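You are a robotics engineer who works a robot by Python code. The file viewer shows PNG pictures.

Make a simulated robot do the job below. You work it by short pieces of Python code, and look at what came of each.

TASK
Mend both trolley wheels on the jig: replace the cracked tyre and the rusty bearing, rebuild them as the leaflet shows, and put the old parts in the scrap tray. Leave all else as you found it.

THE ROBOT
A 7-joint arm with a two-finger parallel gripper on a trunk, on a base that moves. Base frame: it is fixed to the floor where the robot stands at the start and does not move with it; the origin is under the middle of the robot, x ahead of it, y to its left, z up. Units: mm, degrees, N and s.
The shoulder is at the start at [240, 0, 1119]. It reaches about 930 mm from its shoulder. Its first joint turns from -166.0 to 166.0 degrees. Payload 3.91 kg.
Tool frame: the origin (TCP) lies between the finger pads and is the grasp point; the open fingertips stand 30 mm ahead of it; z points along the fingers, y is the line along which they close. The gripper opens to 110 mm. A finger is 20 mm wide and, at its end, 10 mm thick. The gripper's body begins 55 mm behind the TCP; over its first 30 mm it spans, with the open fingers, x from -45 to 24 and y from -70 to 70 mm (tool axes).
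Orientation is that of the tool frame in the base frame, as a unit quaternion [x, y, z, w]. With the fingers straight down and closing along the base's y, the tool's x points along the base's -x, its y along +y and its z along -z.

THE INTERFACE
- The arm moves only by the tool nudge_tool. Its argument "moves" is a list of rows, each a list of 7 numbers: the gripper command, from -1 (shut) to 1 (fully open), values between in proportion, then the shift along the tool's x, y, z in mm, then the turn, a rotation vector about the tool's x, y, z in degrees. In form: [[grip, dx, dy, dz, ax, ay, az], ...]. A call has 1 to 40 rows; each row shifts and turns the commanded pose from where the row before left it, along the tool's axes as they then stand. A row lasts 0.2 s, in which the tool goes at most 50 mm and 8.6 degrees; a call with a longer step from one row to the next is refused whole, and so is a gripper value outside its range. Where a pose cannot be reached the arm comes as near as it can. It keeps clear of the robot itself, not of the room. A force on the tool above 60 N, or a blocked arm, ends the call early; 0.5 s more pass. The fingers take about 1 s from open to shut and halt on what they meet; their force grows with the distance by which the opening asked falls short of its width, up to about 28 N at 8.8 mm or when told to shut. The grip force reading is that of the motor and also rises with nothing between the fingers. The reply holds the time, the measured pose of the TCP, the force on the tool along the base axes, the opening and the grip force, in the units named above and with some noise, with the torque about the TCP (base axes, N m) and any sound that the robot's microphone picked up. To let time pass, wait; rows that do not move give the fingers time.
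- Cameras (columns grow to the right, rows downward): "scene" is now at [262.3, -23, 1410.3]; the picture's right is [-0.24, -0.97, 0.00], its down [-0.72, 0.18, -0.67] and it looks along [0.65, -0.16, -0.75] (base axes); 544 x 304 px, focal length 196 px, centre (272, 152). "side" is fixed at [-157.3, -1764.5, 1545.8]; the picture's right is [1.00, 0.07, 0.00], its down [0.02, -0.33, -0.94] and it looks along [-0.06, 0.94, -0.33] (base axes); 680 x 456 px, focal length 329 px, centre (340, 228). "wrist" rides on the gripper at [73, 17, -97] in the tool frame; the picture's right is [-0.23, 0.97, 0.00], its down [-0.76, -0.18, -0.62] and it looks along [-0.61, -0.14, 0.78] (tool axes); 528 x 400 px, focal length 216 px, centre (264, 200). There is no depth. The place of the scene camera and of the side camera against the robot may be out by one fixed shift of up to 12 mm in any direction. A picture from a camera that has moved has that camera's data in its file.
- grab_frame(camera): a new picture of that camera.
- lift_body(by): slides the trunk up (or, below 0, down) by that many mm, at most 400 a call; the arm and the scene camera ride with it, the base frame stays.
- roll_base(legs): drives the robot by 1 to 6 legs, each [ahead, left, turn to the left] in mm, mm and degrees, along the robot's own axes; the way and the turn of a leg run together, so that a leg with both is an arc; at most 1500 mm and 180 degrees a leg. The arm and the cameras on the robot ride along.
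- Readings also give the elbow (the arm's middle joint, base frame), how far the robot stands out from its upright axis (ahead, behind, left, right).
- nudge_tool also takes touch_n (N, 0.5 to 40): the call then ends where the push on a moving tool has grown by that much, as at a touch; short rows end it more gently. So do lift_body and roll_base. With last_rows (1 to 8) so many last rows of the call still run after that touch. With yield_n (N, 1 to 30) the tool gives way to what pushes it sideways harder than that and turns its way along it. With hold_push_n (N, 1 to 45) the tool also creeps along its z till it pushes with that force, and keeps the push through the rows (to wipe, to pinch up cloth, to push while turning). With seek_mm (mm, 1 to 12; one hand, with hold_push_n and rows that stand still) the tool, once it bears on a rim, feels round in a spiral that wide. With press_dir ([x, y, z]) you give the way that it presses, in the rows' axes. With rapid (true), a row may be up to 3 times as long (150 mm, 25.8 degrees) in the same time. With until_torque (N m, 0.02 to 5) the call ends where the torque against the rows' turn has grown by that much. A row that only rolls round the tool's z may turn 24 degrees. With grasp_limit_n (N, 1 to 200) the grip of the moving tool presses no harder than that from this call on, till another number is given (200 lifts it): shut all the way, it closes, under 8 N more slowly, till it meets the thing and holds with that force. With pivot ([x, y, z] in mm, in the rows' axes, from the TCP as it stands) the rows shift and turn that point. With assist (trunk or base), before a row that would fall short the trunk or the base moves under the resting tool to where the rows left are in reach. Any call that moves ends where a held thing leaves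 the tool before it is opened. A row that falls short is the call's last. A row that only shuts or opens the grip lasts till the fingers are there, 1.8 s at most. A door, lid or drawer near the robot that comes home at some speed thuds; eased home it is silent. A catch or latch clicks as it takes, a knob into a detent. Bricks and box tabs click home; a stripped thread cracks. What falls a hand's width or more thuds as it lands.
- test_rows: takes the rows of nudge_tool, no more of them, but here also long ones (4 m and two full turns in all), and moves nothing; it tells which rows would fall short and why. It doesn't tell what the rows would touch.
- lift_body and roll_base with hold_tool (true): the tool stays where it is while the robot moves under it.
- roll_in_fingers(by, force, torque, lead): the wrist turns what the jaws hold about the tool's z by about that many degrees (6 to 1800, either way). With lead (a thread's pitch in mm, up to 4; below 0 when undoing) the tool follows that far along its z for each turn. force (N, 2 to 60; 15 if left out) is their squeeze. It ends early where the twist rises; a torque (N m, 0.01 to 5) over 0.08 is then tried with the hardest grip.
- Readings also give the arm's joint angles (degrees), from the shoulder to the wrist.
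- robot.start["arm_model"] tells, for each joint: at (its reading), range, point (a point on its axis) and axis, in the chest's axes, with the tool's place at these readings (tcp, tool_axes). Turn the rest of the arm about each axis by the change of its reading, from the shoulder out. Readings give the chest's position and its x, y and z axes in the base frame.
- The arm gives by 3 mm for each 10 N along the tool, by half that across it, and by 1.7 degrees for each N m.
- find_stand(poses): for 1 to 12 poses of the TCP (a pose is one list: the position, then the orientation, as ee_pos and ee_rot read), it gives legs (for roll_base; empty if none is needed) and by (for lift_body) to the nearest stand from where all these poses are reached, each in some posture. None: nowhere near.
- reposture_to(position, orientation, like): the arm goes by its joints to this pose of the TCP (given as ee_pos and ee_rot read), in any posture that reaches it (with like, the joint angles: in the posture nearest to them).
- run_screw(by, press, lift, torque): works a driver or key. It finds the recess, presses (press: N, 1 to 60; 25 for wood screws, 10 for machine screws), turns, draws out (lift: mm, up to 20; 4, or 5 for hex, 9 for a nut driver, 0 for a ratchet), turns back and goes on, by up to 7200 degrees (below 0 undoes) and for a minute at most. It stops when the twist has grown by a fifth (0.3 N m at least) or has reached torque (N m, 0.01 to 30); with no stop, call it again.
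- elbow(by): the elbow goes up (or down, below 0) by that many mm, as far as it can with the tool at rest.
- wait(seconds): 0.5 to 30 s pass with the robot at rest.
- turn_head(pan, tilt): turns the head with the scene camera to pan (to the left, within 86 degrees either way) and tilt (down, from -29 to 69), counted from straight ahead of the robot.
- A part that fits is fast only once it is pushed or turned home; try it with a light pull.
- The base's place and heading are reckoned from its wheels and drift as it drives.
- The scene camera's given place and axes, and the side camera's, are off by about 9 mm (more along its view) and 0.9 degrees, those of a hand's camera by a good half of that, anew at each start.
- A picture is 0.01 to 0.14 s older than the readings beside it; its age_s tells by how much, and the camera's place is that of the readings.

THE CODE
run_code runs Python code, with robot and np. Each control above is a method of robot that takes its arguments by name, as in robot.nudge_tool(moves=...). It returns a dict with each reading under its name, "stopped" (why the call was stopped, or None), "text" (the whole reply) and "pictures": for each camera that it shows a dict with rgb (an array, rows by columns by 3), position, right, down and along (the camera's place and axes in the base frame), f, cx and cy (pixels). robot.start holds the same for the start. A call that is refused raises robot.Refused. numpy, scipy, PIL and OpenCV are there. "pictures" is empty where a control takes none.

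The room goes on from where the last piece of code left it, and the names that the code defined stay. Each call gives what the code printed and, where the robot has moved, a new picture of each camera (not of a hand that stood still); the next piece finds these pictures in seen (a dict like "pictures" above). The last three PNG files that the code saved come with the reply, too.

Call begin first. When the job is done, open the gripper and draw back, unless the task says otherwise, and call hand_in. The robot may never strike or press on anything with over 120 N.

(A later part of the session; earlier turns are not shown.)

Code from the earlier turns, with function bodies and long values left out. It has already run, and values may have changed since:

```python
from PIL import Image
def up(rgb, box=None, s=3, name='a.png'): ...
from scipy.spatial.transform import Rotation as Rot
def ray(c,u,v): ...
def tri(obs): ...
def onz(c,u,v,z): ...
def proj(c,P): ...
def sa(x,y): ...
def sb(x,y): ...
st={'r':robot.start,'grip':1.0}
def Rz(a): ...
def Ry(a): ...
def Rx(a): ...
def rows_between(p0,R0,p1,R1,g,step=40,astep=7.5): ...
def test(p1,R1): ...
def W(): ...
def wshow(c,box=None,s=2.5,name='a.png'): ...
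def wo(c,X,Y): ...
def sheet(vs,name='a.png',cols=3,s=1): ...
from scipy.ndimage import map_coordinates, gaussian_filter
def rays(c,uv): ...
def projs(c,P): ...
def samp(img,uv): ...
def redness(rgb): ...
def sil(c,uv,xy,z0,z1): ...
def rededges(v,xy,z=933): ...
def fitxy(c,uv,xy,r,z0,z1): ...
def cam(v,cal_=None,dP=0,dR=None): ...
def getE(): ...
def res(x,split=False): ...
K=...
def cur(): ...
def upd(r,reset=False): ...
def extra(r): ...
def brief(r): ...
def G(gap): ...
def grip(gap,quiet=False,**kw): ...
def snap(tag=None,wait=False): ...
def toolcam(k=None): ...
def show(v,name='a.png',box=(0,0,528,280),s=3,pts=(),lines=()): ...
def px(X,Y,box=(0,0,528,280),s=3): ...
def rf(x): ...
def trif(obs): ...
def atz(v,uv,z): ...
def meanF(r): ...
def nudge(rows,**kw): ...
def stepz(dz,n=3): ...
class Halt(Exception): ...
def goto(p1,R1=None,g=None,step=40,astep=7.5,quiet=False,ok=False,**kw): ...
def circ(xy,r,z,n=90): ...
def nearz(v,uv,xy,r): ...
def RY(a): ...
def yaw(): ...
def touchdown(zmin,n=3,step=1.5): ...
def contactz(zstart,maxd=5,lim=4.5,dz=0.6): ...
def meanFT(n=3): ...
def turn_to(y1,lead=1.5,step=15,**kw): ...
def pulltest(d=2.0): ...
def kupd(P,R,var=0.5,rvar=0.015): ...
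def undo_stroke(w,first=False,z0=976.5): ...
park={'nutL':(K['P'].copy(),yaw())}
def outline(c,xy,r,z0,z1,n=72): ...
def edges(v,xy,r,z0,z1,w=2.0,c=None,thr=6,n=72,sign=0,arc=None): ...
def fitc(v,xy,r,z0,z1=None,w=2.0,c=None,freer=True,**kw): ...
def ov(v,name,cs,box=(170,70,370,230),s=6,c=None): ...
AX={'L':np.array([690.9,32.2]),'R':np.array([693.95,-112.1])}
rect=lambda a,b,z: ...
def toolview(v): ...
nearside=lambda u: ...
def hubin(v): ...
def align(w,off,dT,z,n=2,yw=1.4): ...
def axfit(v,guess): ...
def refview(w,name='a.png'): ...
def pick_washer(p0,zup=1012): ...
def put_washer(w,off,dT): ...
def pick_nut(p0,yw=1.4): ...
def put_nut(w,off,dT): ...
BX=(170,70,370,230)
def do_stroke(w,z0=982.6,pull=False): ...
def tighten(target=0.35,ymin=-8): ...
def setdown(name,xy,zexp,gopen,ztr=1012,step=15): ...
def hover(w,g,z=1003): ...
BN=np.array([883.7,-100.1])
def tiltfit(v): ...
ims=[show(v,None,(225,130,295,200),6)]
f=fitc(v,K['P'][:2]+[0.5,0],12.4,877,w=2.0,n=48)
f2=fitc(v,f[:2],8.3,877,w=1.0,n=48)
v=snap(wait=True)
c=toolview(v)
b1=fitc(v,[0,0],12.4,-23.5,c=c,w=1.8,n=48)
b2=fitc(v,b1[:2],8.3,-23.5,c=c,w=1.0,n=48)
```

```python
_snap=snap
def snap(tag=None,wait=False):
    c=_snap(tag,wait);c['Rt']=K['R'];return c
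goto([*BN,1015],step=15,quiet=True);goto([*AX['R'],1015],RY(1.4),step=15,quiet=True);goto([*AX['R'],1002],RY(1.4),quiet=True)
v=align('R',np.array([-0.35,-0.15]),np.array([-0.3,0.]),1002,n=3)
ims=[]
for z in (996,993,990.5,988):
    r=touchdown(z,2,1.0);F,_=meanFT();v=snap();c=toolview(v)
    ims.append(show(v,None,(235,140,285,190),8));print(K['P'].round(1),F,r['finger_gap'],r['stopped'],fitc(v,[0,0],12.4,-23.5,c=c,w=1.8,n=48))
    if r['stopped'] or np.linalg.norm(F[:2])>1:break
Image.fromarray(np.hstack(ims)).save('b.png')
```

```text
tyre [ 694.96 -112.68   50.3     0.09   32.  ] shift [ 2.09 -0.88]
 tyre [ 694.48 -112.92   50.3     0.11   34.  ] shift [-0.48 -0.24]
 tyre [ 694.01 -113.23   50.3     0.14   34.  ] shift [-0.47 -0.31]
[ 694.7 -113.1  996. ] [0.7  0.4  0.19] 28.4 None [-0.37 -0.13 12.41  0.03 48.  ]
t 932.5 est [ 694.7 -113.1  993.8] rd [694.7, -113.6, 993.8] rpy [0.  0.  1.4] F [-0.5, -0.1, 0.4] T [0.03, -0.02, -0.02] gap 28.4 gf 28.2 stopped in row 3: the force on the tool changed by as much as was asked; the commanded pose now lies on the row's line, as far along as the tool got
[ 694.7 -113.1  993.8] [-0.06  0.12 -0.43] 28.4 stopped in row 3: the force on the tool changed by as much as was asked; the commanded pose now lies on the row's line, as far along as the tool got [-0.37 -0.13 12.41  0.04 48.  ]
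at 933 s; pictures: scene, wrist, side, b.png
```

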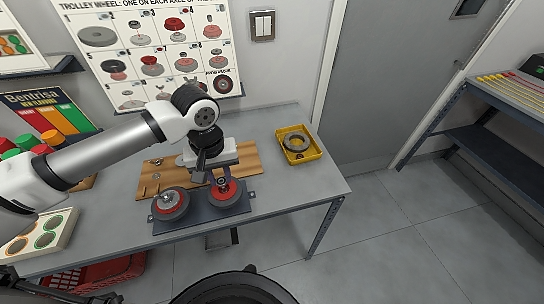

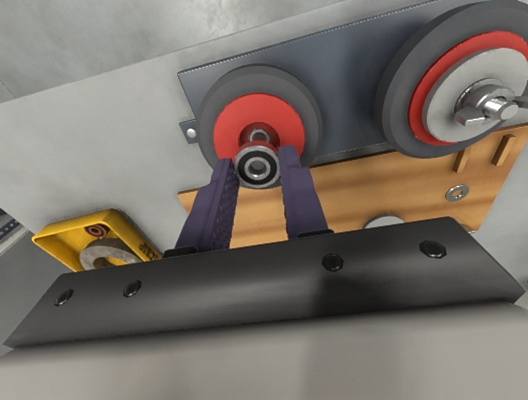

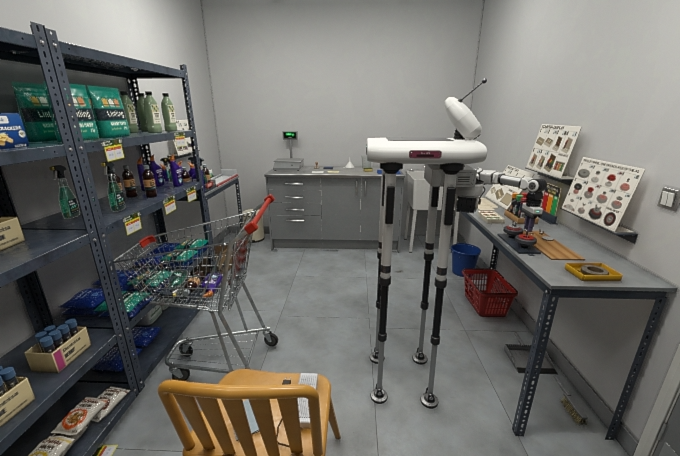

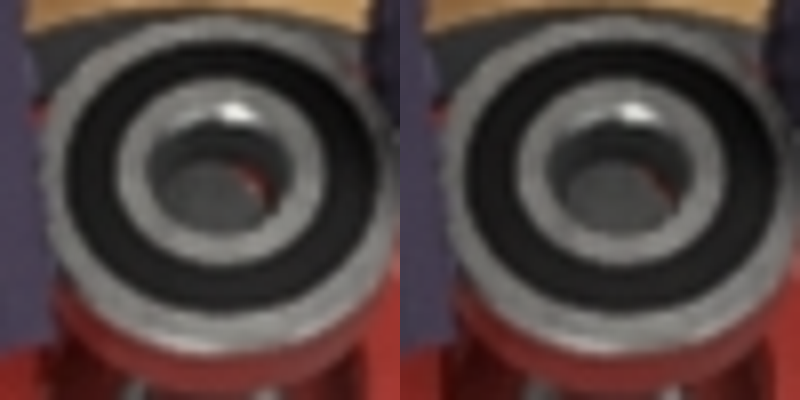

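```python
goto(K['P']+[0,0.5,4],quiet=True)
ims=[]
for z in (994,991,988.5,986):
    r=touchdown(z,2.5,1.0);F,_=meanFT();v=snap();c=toolview(v)
    ims.append(show(v,None,(235,140,285,190),8));print(K['P'].round(1),F,r['finger_gap'],r['stopped'],fitc(v,[0,0],12.4,-23.5,c=c,w=1.8,n=48))
    if r['stopped'] or np.linalg.norm(F[:2])>1:break
Image.fromarray(np.hstack(ims)).save('b.png')
```

```text
[ 694.7 -112.6  994. ] [ 0.18 -0.02 -0.42] 28.4 None [-0.37 -0.13 12.41  0.04 48.  ]
[ 694.7 -112.6  991. ] [ 0.26  0.14 -0.33] 28.4 None [-0.37 -0.13 12.41  0.03 48.  ]
[ 694.7 -112.6  988.5] [ 0.07  0.12 -0.09] 28.4 None [-0.37 -0.12 12.41  0.04 48.  ]
[ 694.7 -112.6  986. ] [-0.13  0.12  0.08] 28.4 None [-0.37 -0.12 12.41  0.04 48.  ]
at 940 s; pictures: scene, wrist, side, b.png
```

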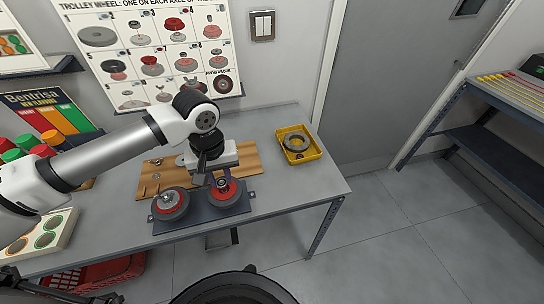

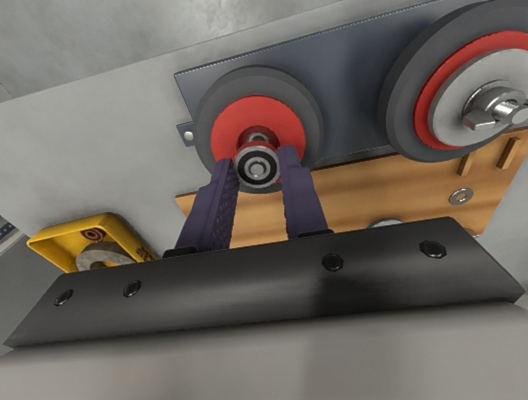

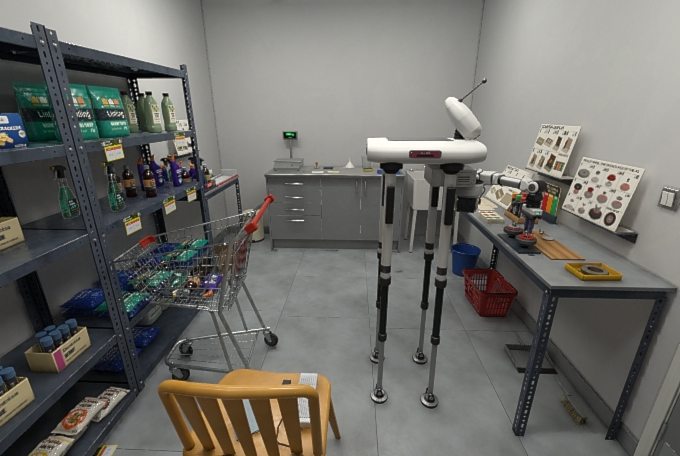

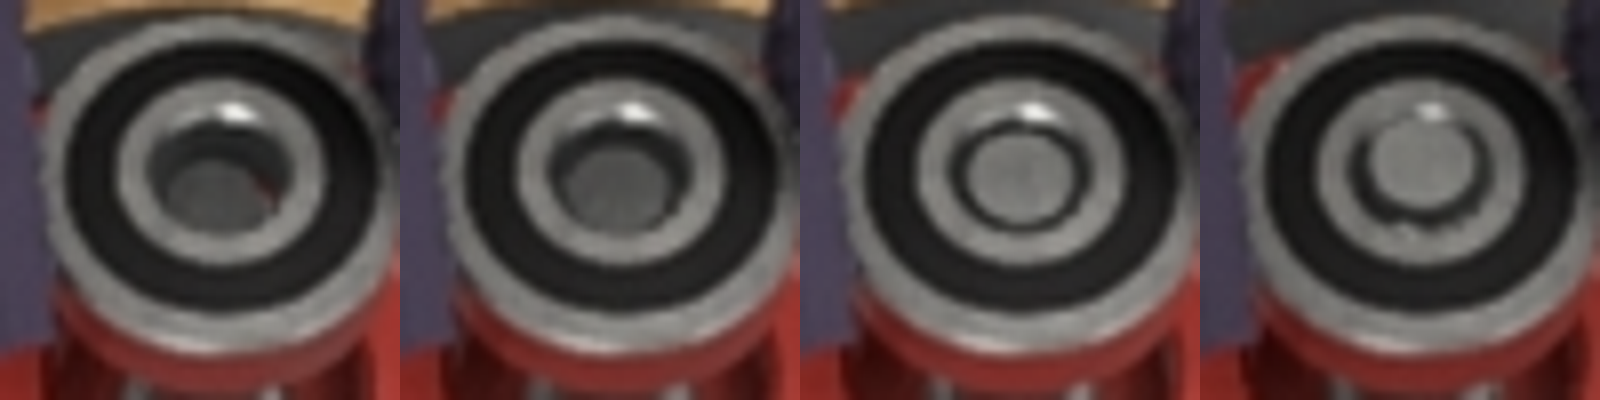

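```python
r=touchdown(957,3,1.2);print(K['P'].round(1),meanFT(),st['r']['finger_gap'])
v=snap();show(v,'a.png',BX,6)
if K['P'][2]<961.8:
    grip(38)
    goto(K['P']+[0,0,4],quiet=True)
    v=snap(wait=True);show(v,'b.png',BX,6)
```

```text
t 945.9 est [ 694.7 -112.6  959.4] rd [693.4, -112.9, 959.4] rpy [0.  0.  1.4] F [0.4, 0.0, 0.3] T [-0.01, -0.03, 0.01] gap 28.4 gf 27.8 stopped in row 25: the force on the tool changed by as much as was asked; the commanded pose now lies on the row's line, as far along as the tool got
[ 694.7 -112.6  959.4] (array([0.08, 0.03, 0.64]), array([-0.02, -0.01, -0.01])) 28.4
t 947.7 est [ 694.7 -112.6  959.4] rd [693.4, -112.9, 959.4] rpy [0.  0.  1.4] F [-0.8, 0.8, 0.1] T [0.03, 0.02, 0.03] gap 37.5 gf 0.1 mean force: [0.18, 0.0, 0.44]
at 949 s; pictures: scene, wrist, side, a.png, b.png
```

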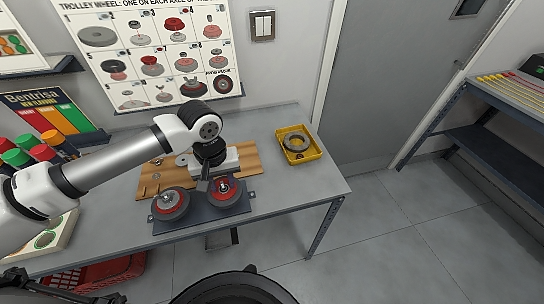

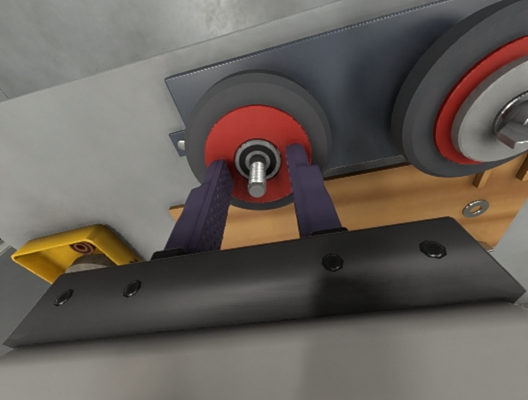

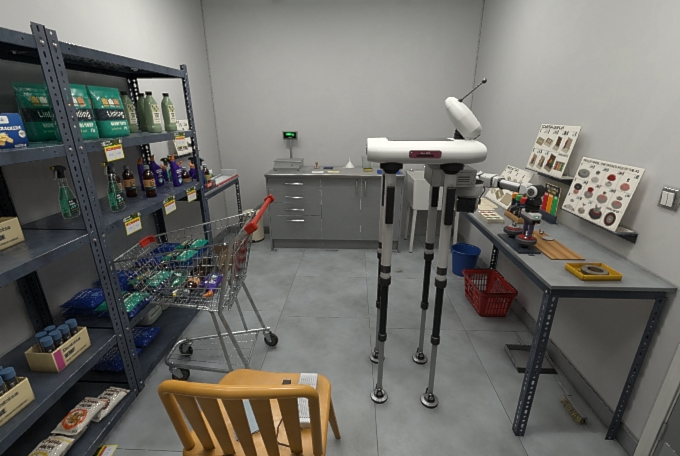

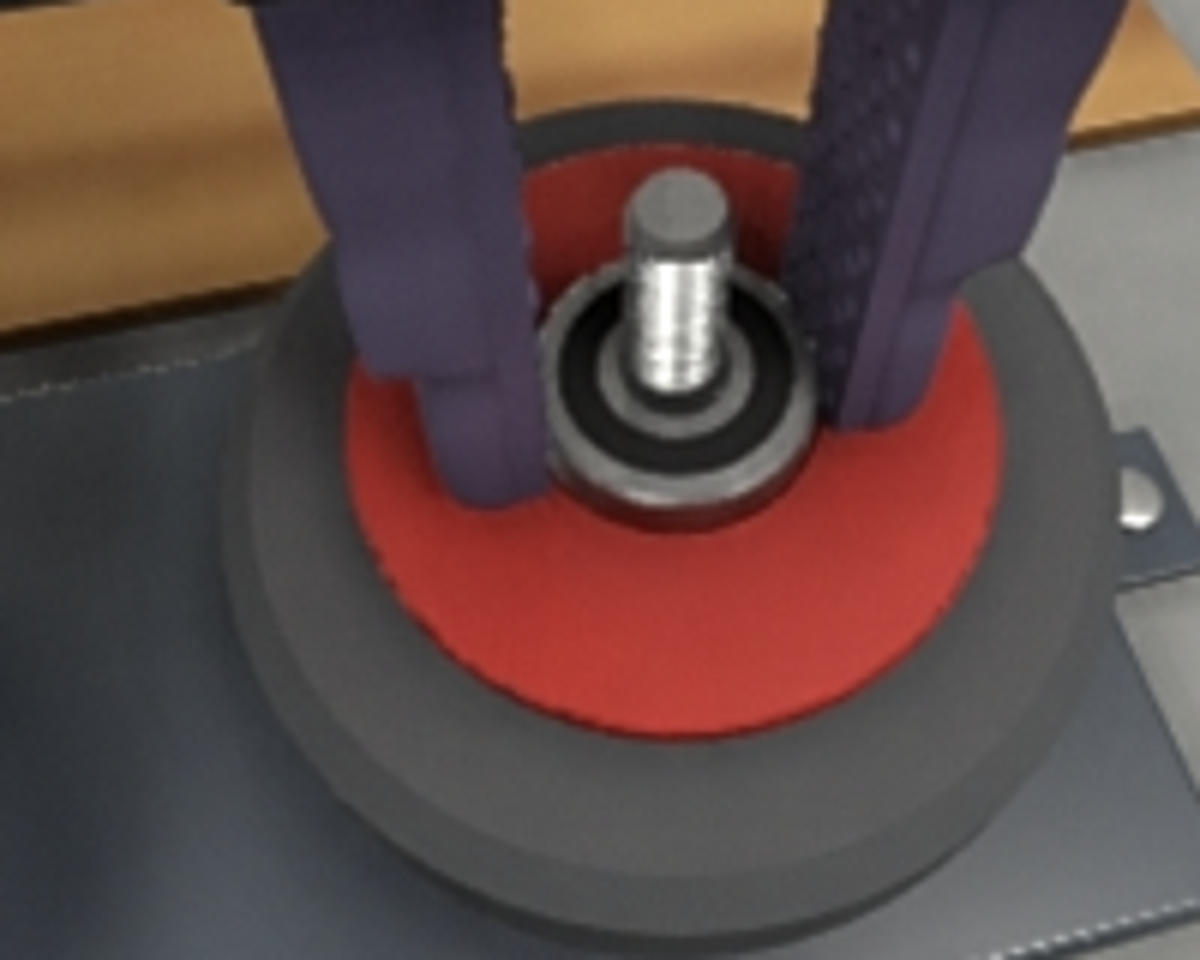

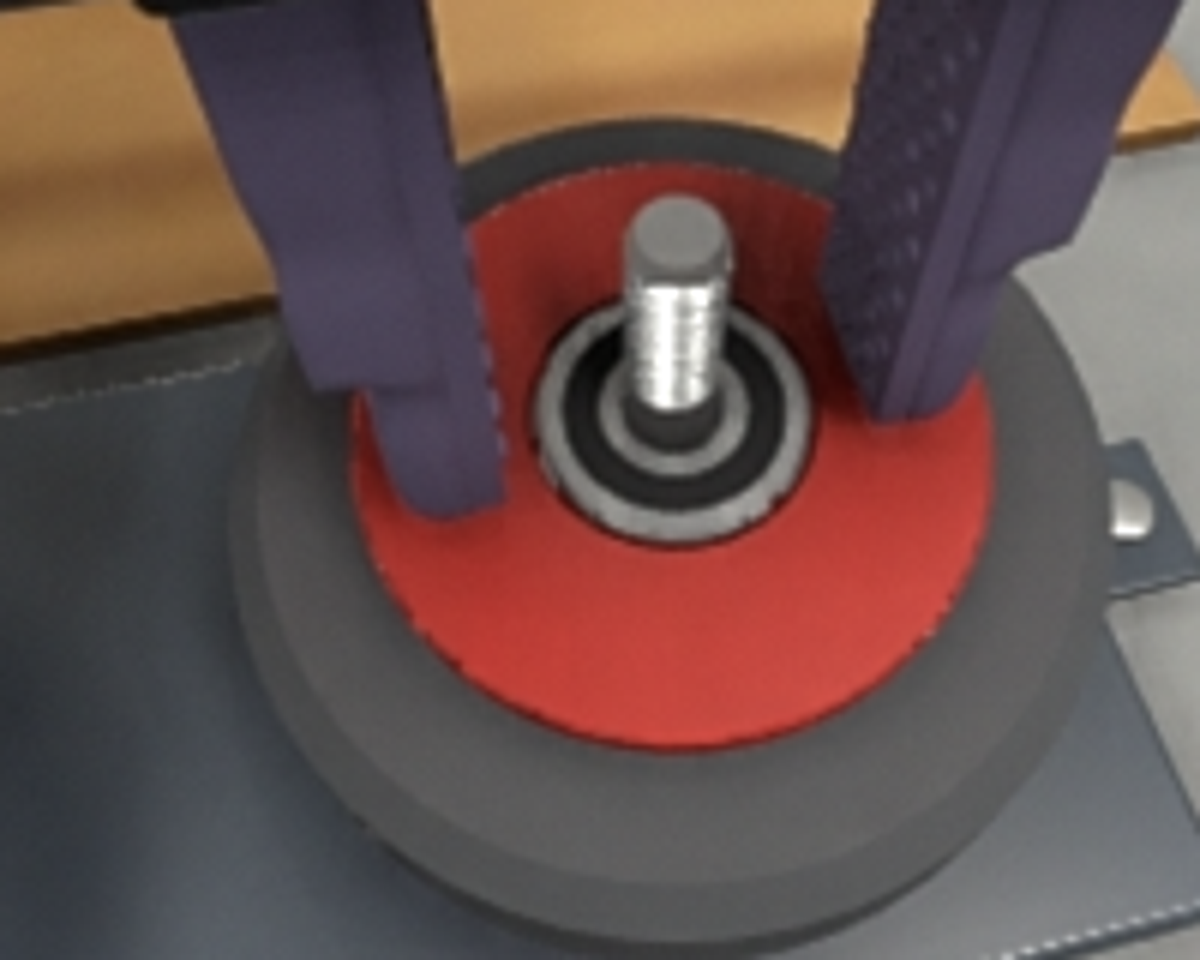

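```python
goto(K['P']+[0,0,3],quiet=True);grip(16,quiet=True)
print('bearing top',contactz(963,6,lim=7,dz=0.8))
goto([*K['P'][:2],968],step=3,quiet=True);grip(68,quiet=True)
goto([*K['P'][:2],1002],step=10,quiet=True)
v,dT=refview('R')
K['freeze']=False
g0=park['grdR'][0]
goto([*AX['R'],1015],quiet=True);goto([*g0[:2],1010],RY(1.4),g=G(68),quiet=True);goto([*g0[:2],925],step=20,quiet=True)
v=snap(wait=True);K['freeze']=True
fg=fitc(v,g0[:2],28,868,876,w=2.5);fgh=fitc(v,fg[:2]-[0.8,0],5.6,876,w=1.5,n=36);print(fg,fgh)
assert np.linalg.norm(fg[:2]-fgh[:2])<2
goto([*fgh[:2],899.0],step=6,quiet=True)
grip(0)
print(stepz(4),st['r']['finger_gap'])
K['freeze']=False
goto([*g0[:2],930],step=10,quiet=True);v=snap(wait=True)
c=toolview(v);gin=fitc(v,[0,0],5.8,-23,c=c,w=1.8,n=36);print(gin)
ov(v,'b.png',[(gin[:2],28,-23),(gin[:2],5.8,-23)],c=c)
goto([*g0[:2],1012],step=15,quiet=True)
```

```text
(tracker reset, off by [ 0.1 -0.   4.1] [ 0.   0.  -0.4] )
[(np.float64(962.2), np.float64(-0.0)), (np.float64(961.4), np.float64(0.2)), (np.float64(960.6), np.float64(-0.2)), (np.float64(959.8), np.float64(2.9)), (np.float64(959.0), np.float64(5.4)), (np.float64(962.3), np.float64(5.5)), (np.float64(961.5), np.float64(8.0))]
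bearing top 964.8166666666667
axle [ 696.49 -113.1     4.1     0.09   44.  ] tyre [ 695.21 -113.8    50.3     0.19   30.  ] tool [ 694.8 -112.6 1002. ] dT [-1.28 -0.7 ]
[883.1   24.74  27.41   0.18  70.  ] [882.2   24.98   5.62   0.09  36.  ]
t 967.9 est [882.2  25.  899. ] rd [881.1, 24.9, 899.3] rpy [-0.3 -0.2  1.5] F [0.1, 0.0, 0.1] T [0.01, 0.0, 0.01] gap 54.8 gf 28.2 mean force: [0.03, -0.22, -0.07]
[ 0.67  0.04 -0.04] 54.8
[ 1.36 -0.18  5.47  0.06 35.  ]
at 972 s; pictures: scene, wrist, side, a.png, b.png
```

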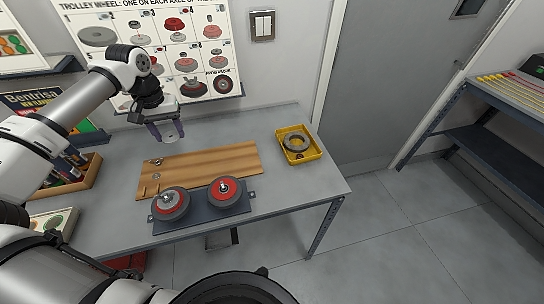

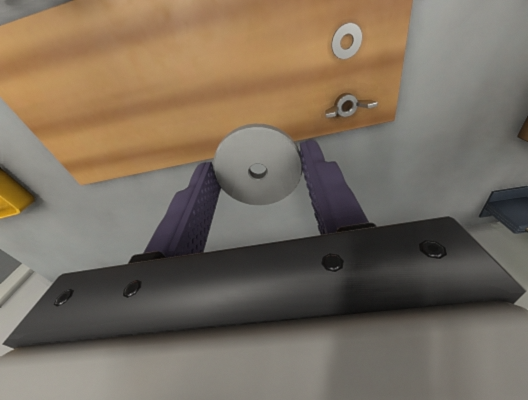

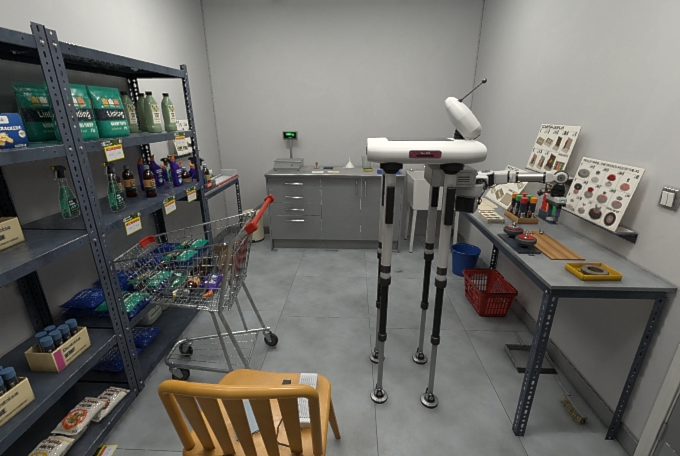

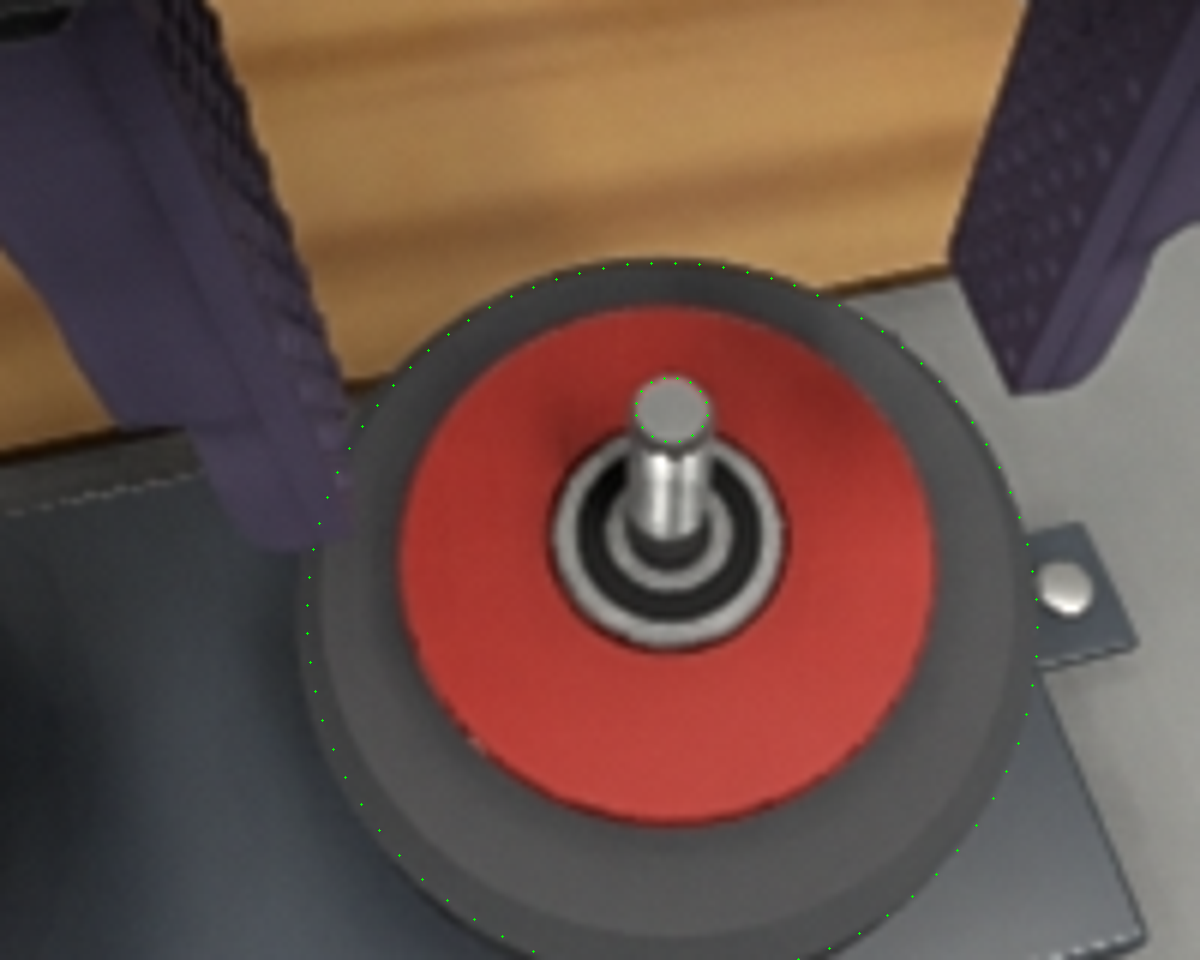

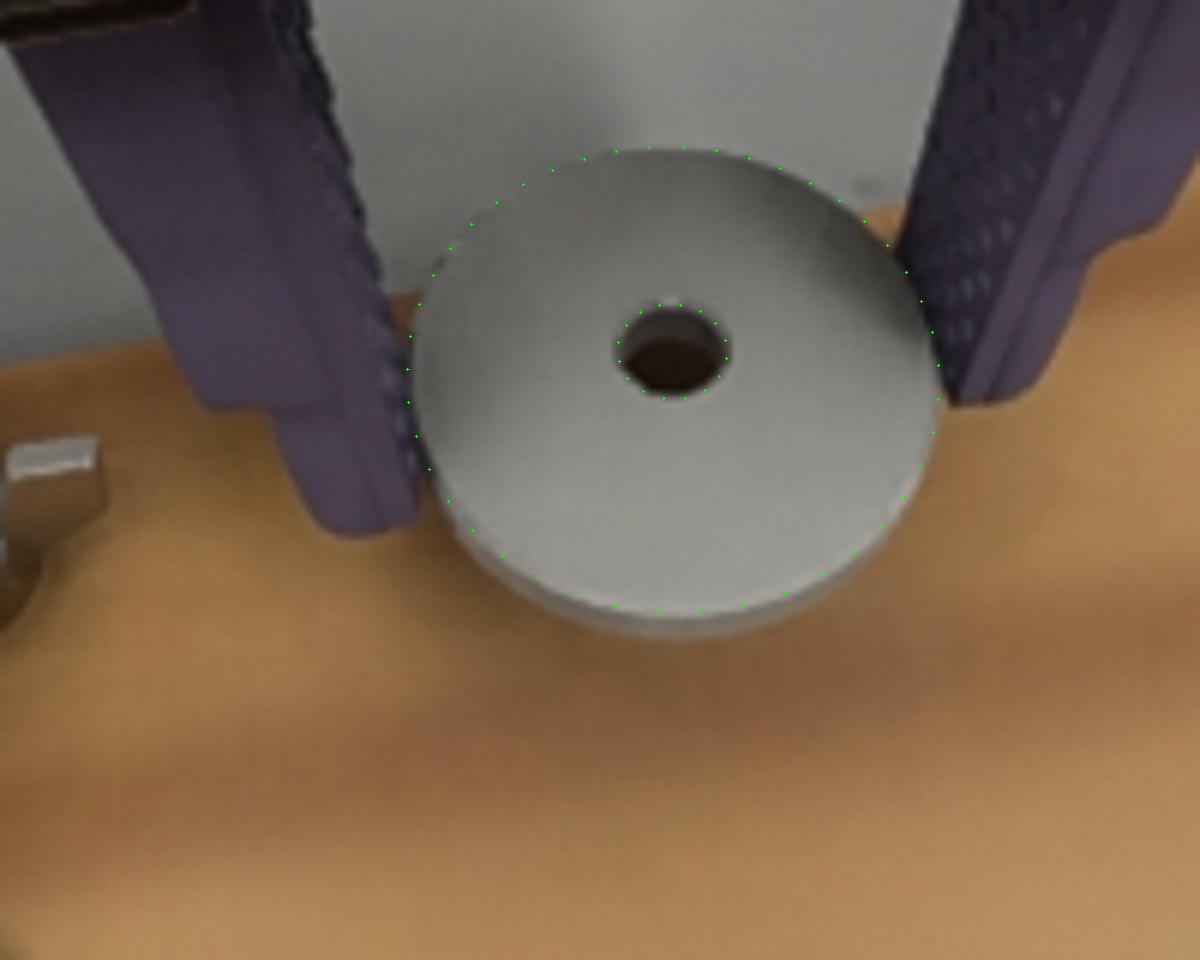

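```python
def align(w,off,dT,z,n=2,yw=1.4):
    for i in range(n):
        v=snap(wait=True);K['freeze']=True
        ft=fitc(v,AX[w],50.3,908,923,w=2.5,freer=False,arc=nearside);tgt=ft[:2]-dT-off;d=tgt-K['P'][:2]
        print(' tyre',ft,'shift',d.round(2),'r free',fitc(v,ft[:2],50.3,908,923,w=1.5)[2])
        if np.linalg.norm(d)<0.25:break
        goto([*tgt,z+5],RY(yw),quiet=True);goto([*tgt,z],RY(yw),quiet=True)
    return v
dT=np.array([-0.3,0.05])
goto([*AX['R'],1012],RY(1.4),step=15);goto([*AX['R'],1002],quiet=True)
v=align('R',np.array([1.1,-0.15]),dT,1002)
ims=[]
for z in (993,988):
    r=touchdown(z,2.5,1.2);v=snap();ims.append(show(v,None,(225,130,295,200),6));print(K['P'].round(1),r['contact_force'],r['stopped'])
    if r['stopped']:break
else:
    r=touchdown(958,3,1.5);print(K['P'].round(1),meanFT())
Image.fromarray(np.hstack(ims)).save('b.png')
v=snap();show(v,'a.png',BX,6)
```

```text
t 975.5 est [ 694.3 -111.7 1012.4] rd [694.3, -111.4, 1012.7] rpy [0.  0.1 1.4] F [-0.2, -0.2, -0.7] T [0.0, 0.01, 0.0] gap 54.8 gf 28.5 
 tyre [ 694.2  -112.4    50.3     0.08   32.  ] shift [-0.31  0.3 ] r free 50.24
 tyre [ 694.51 -113.38   50.3     0.05   32.  ] shift [ 0.31 -0.98] r free 50.32
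[ 693.7 -113.3  993. ] [-0.2, -0.3, -0.2] None
[ 693.7 -113.3  988. ] [0.3, 0.5, -0.9] None
t 987.0 est [ 693.7 -113.3  962.7] rd [692.0, -113.2, 962.7] rpy [0.  0.  1.4] F [0.5, 0.7, 0.6] T [0.0, 0.01, -0.02] gap 54.8 gf 28.5 stopped in row 19: the force on the tool changed by as much as was asked; the commanded pose now lies on the row's line, as far along as the tool got
[ 693.7 -113.3  962.7] (array([ 0.28, -0.03,  0.47]), array([-0.02,  0.05,  0.02]))
at 988 s; pictures: scene, wrist, side, b.png, a.png
```

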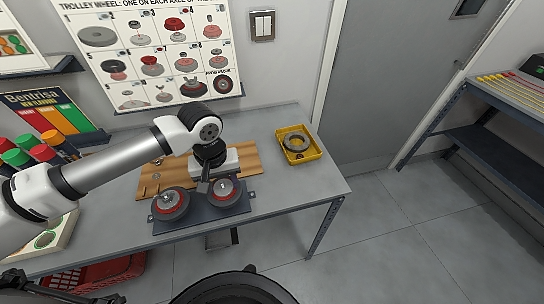

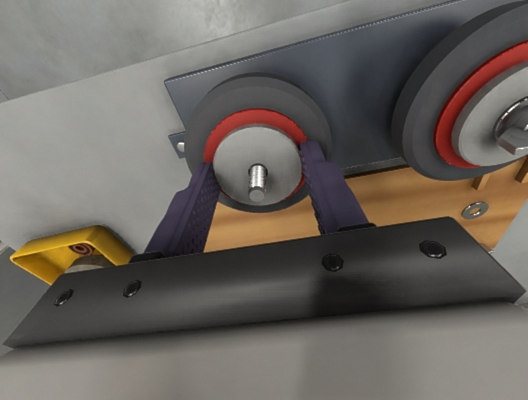

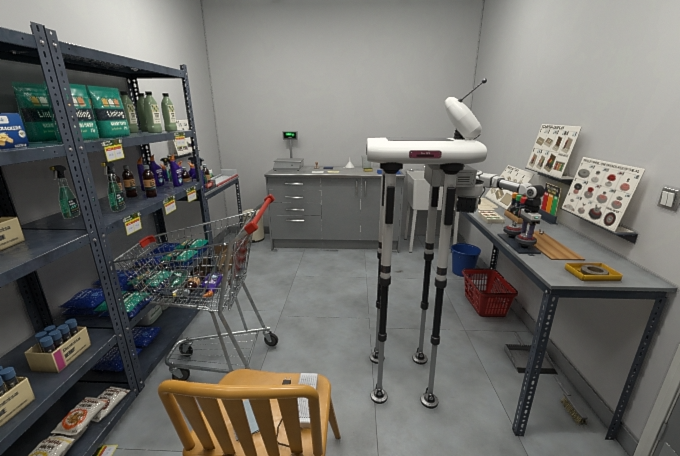

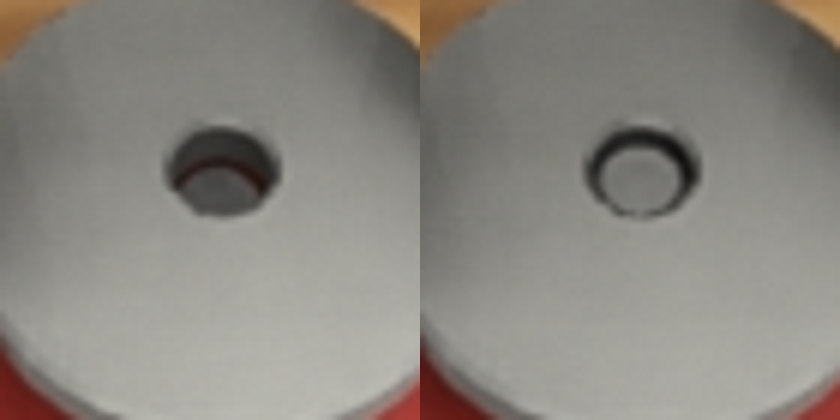

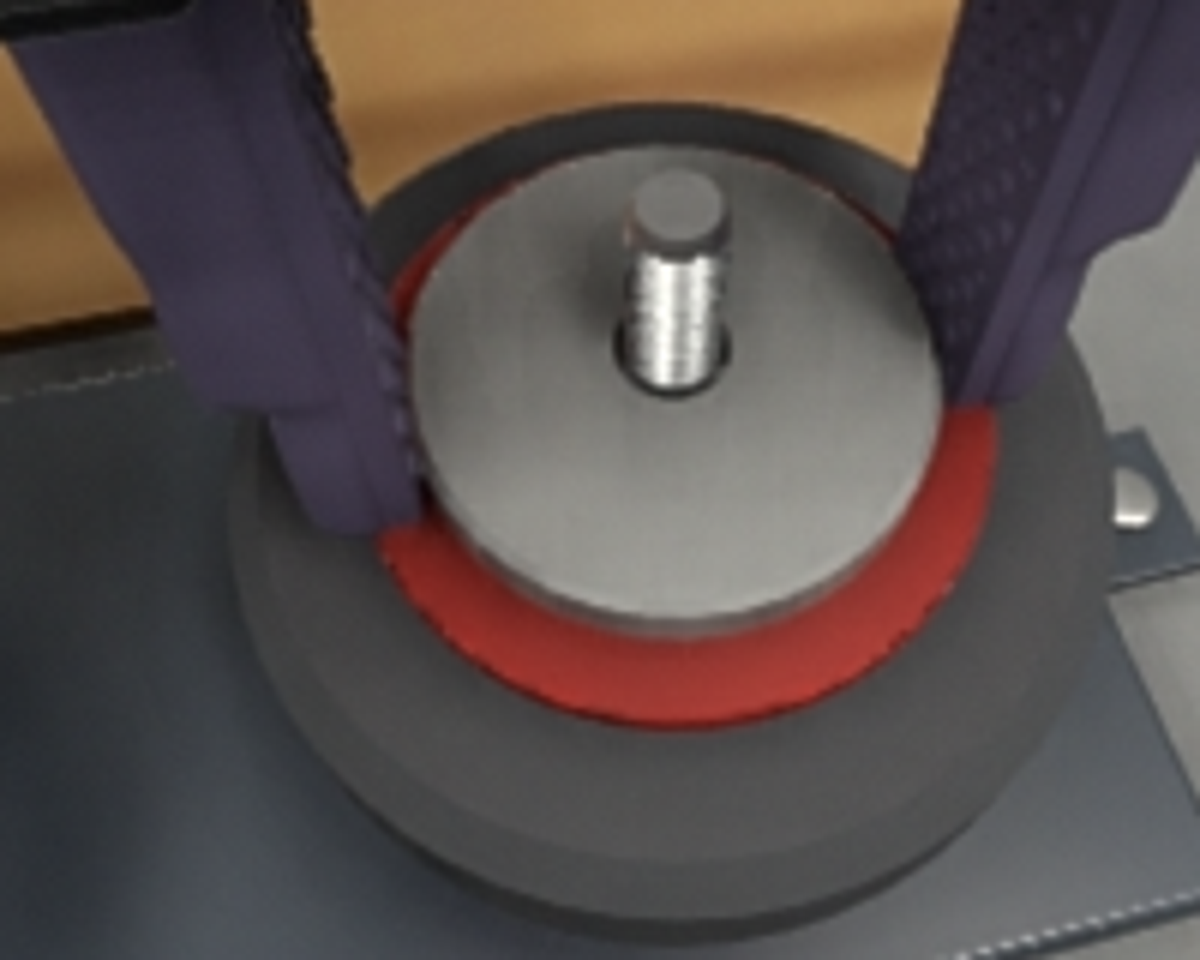

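```python
grip(68)
goto(K['P']+[0,0,40],step=10,quiet=True)
v,dT=refview('R')
win,wh=pick_washer(park['wasR'][0])
```

```text
t 988.7 est [ 693.7 -113.3  962.7] rd [692.0, -113.2, 962.7] rpy [0.  0.  1.4] F [0.2, 0.5, 0.3] T [-0.01, 0.04, -0.02] gap 67.9 gf 0.0 mean force: [-0.11, 0.24, 0.4]
axle [ 693.78 -113.5     4.1     0.17   45.  ] tyre [ 693.61 -113.68   50.3     0.05   34.  ] tool [ 693.71 -113.28 1002.7 ] dT [-0.17 -0.18]
[835.8  110.22  12.86   0.1   48.  ] [835.54 110.29   5.6    0.09  36.  ]
[(np.float64(899.4), np.float64(-0.1)), (np.float64(898.8), np.float64(0.0)), (np.float64(898.2), np.float64(0.1)), (np.float64(897.6), np.float64(-0.3)), (np.float64(897.0), np.float64(-0.1)), (np.float64(896.4), np.float64(0.4)), (np.float64(895.8), np.float64(0.0)), (np.float64(895.2), np.float64(2.4))]
896.2166666666665
t 1005.0 est [835.8 110.2 896.3] rd [835.5, 109.8, 898.0] rpy [ 0.  -0.2  1.3] F [0.0, 0.1, -0.8] T [-0.03, 0.0, -0.04] gap 24.8 gf 27.9 mean force: [0.26, -0.28, 0.04]
[ 0.14  0.14 -0.36] 24.8
in hand [ 0.99 -0.26 12.89  0.13 39.  ] [ 0.57 -0.21  5.49  0.09 36.  ]
at 1009 s; pictures: scene, wrist, side, a.png, b.png
```

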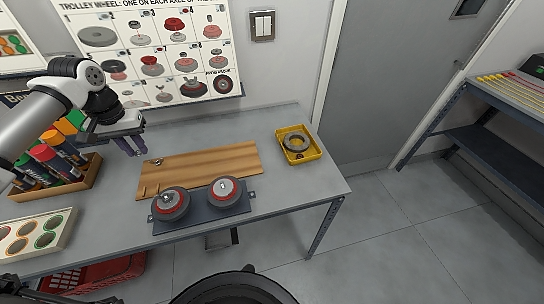

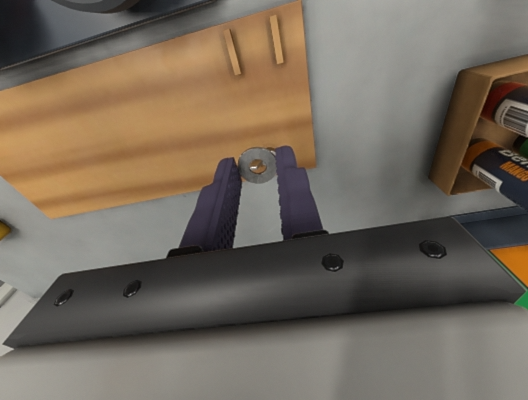

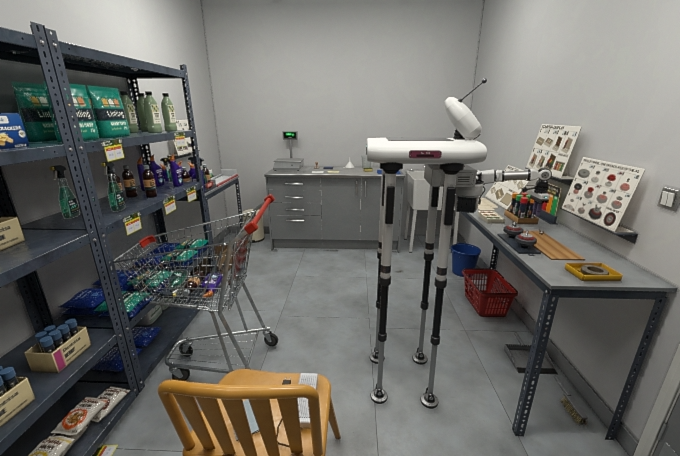

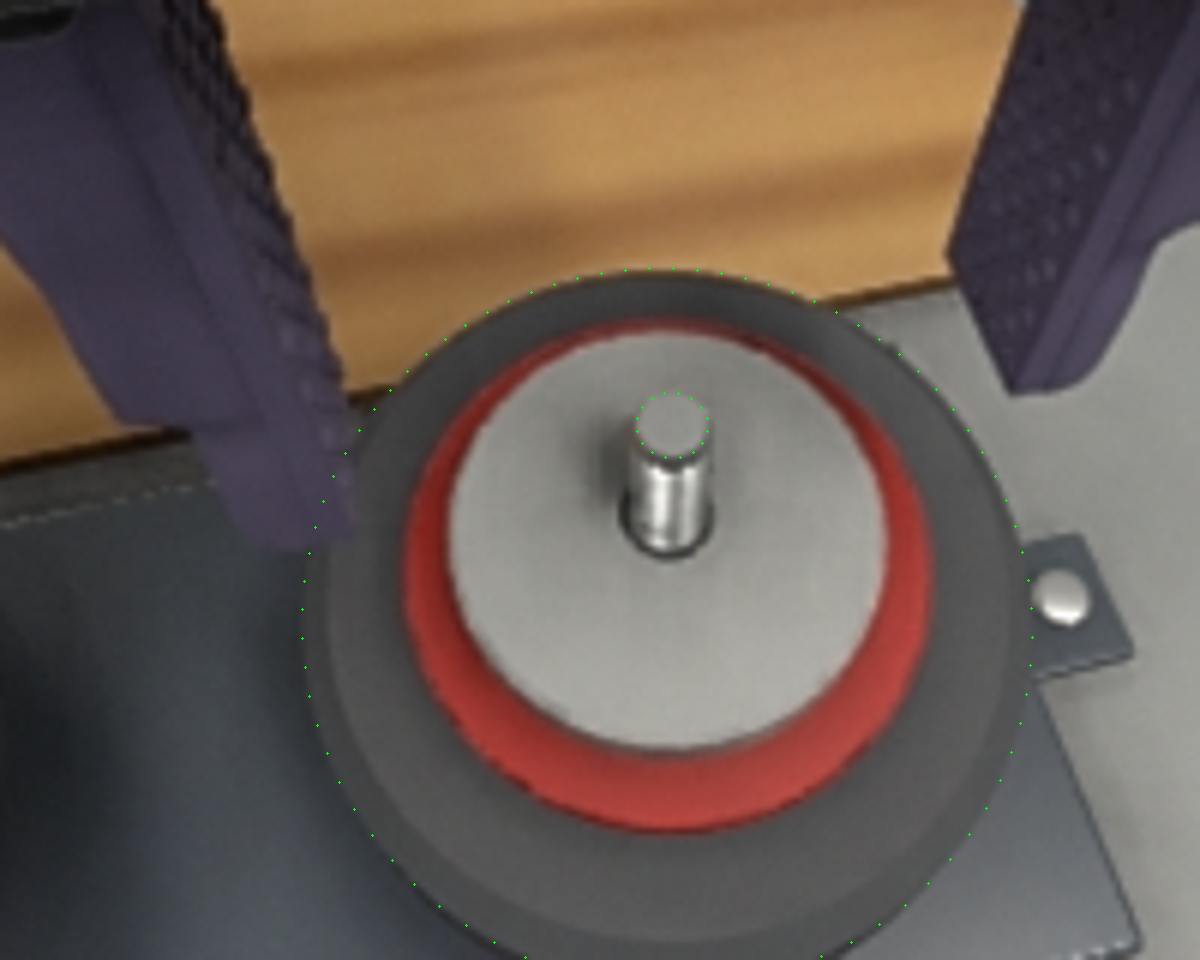

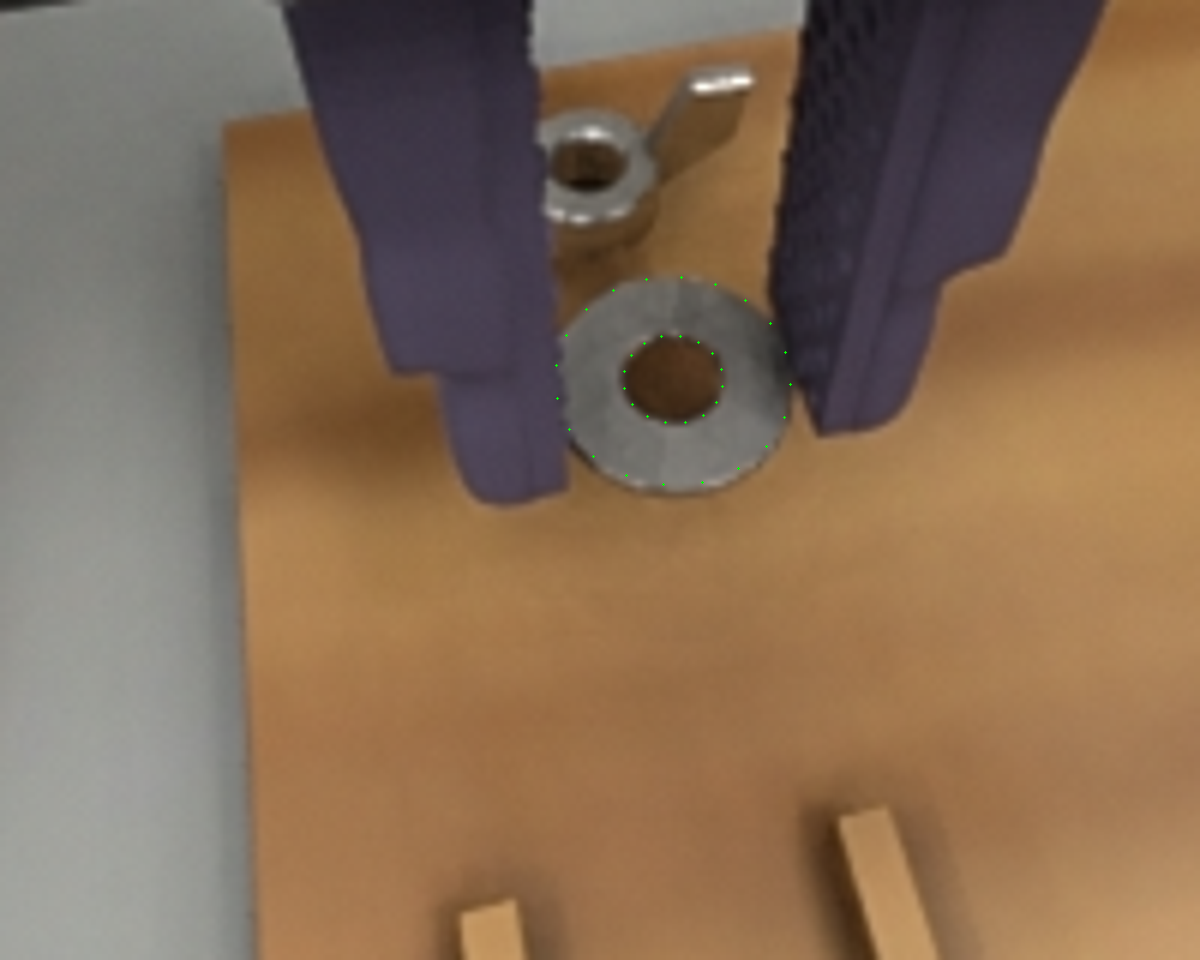

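```python
put_washer('R',np.array([0.45,-0.15]),np.array([-0.2,-0.1]))
```

```text
tyre [ 694.56 -112.93   50.3     0.1    33.  ] shift [ 0.74 -1.15] r free 50.12
 tyre [ 694.78 -112.29   50.3     0.06   32.  ] shift [0.22 0.64] r free 50.35
[ 694.5 -112.   996.5] [0.0, -0.3, 0.0] 24.8 None
[ 694.5 -112.   994. ] [-0.2, -0.5, -0.4] 24.8 None
[ 694.5 -112.   991. ] [0.1, -0.2, -0.7] 24.8 None
t 1024.2 est [ 694.5 -112.   969.8] rd [694.2, -112.5, 969.8] rpy [0.  0.  1.4] F [0.3, 1.0, 0.9] T [-0.05, -0.02, -0.02] gap 24.8 gf 27.9 stopped in row 17: the force on the tool changed by as much as was asked; the commanded pose now lies on the row's line, as far along as the tool got
[ 694.5 -112.   969.8] (array([ 0.38, -0.04,  0.25]), array([ 0.02, -0.02, -0.01]))
at 1025 s; pictures: scene, wrist, side, b.png, a.png
```

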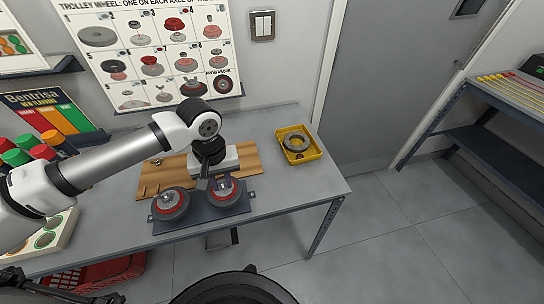

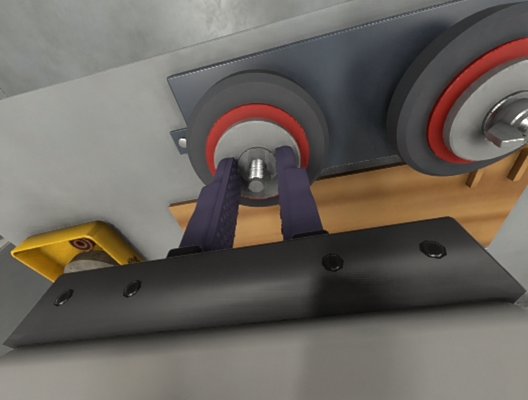

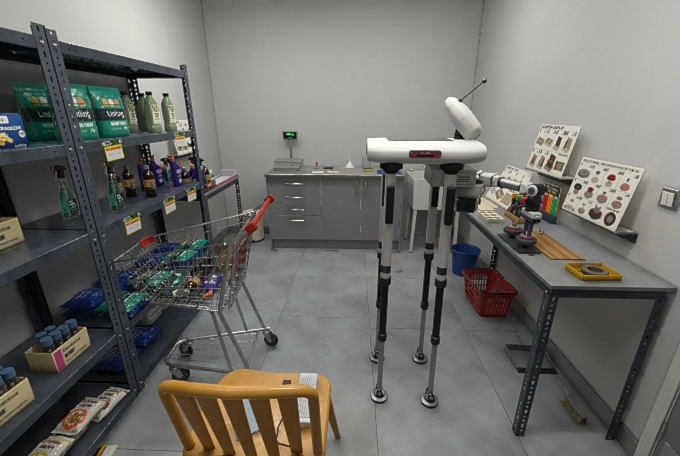

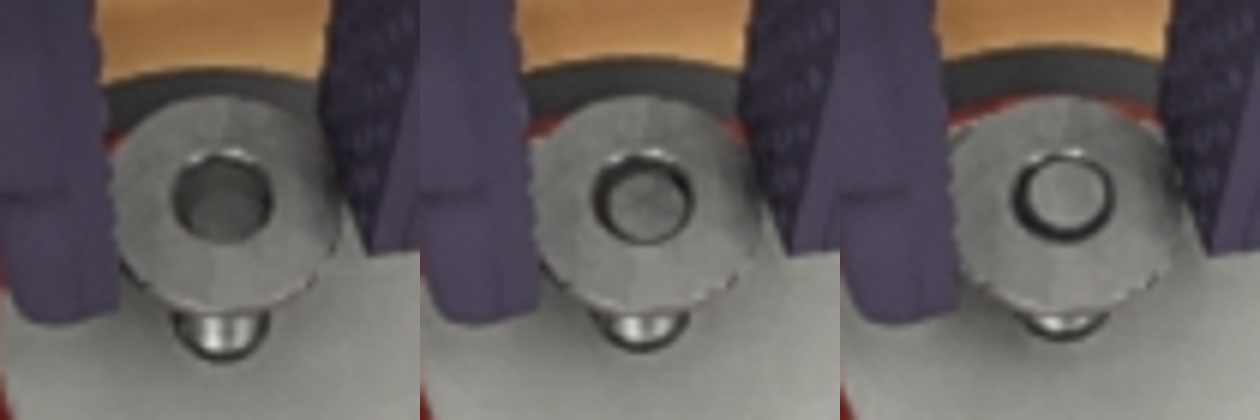

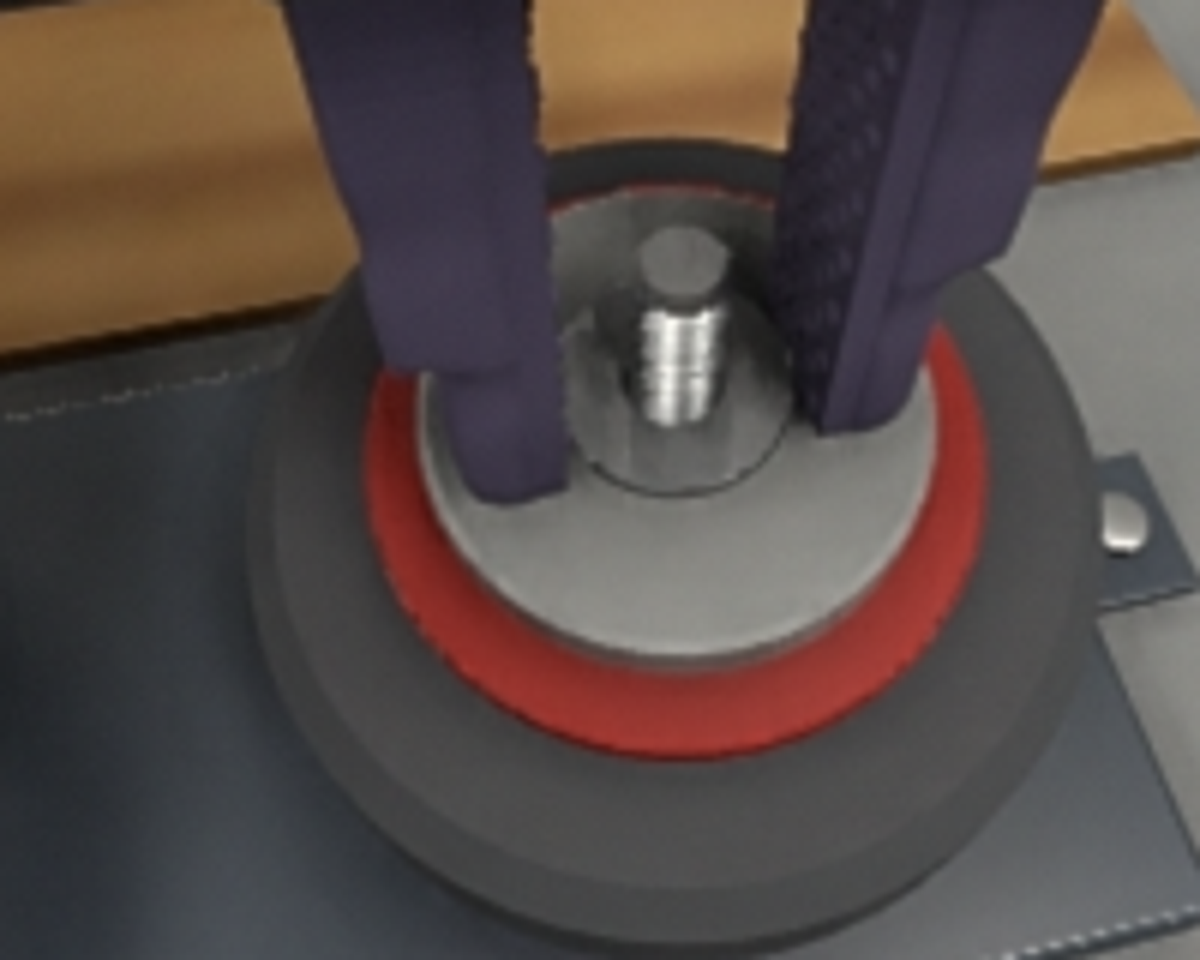

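```python
print(K['P'],K['freeze'],yaw())
stepz(0.3);grip(36);goto(K['P']+[0,0,35],step=10)
v,dT=refview('R');print(dT)
```

```text
[ 694.53 -112.04  969.8 ] True 1.4
t 1026.7 est [ 694.5 -112.   970.1] rd [694.2, -112.5, 969.8] rpy [0.  0.  1.4] F [0.4, -0.1, -0.5] T [0.01, -0.01, 0.01] gap 36.2 gf 0.0 mean force: [-0.09, -0.05, 0.23]
t 1027.9 est [ 694.5 -112.  1005.1] rd [694.8, -112.3, 1005.6] rpy [0.  0.  1.4] F [-0.3, -0.3, -0.7] T [0.0, 0.03, 0.01] gap 36.2 gf 0.1 
axle [ 694.32 -112.42    4.1     0.1    47.  ] tyre [ 694.51 -112.67   50.3     0.09   33.  ] tool [ 694.53 -112.04 1005.1 ] dT [ 0.19 -0.25]
[ 0.19 -0.25]
at 1028 s; pictures: scene, wrist, side, a.png
```

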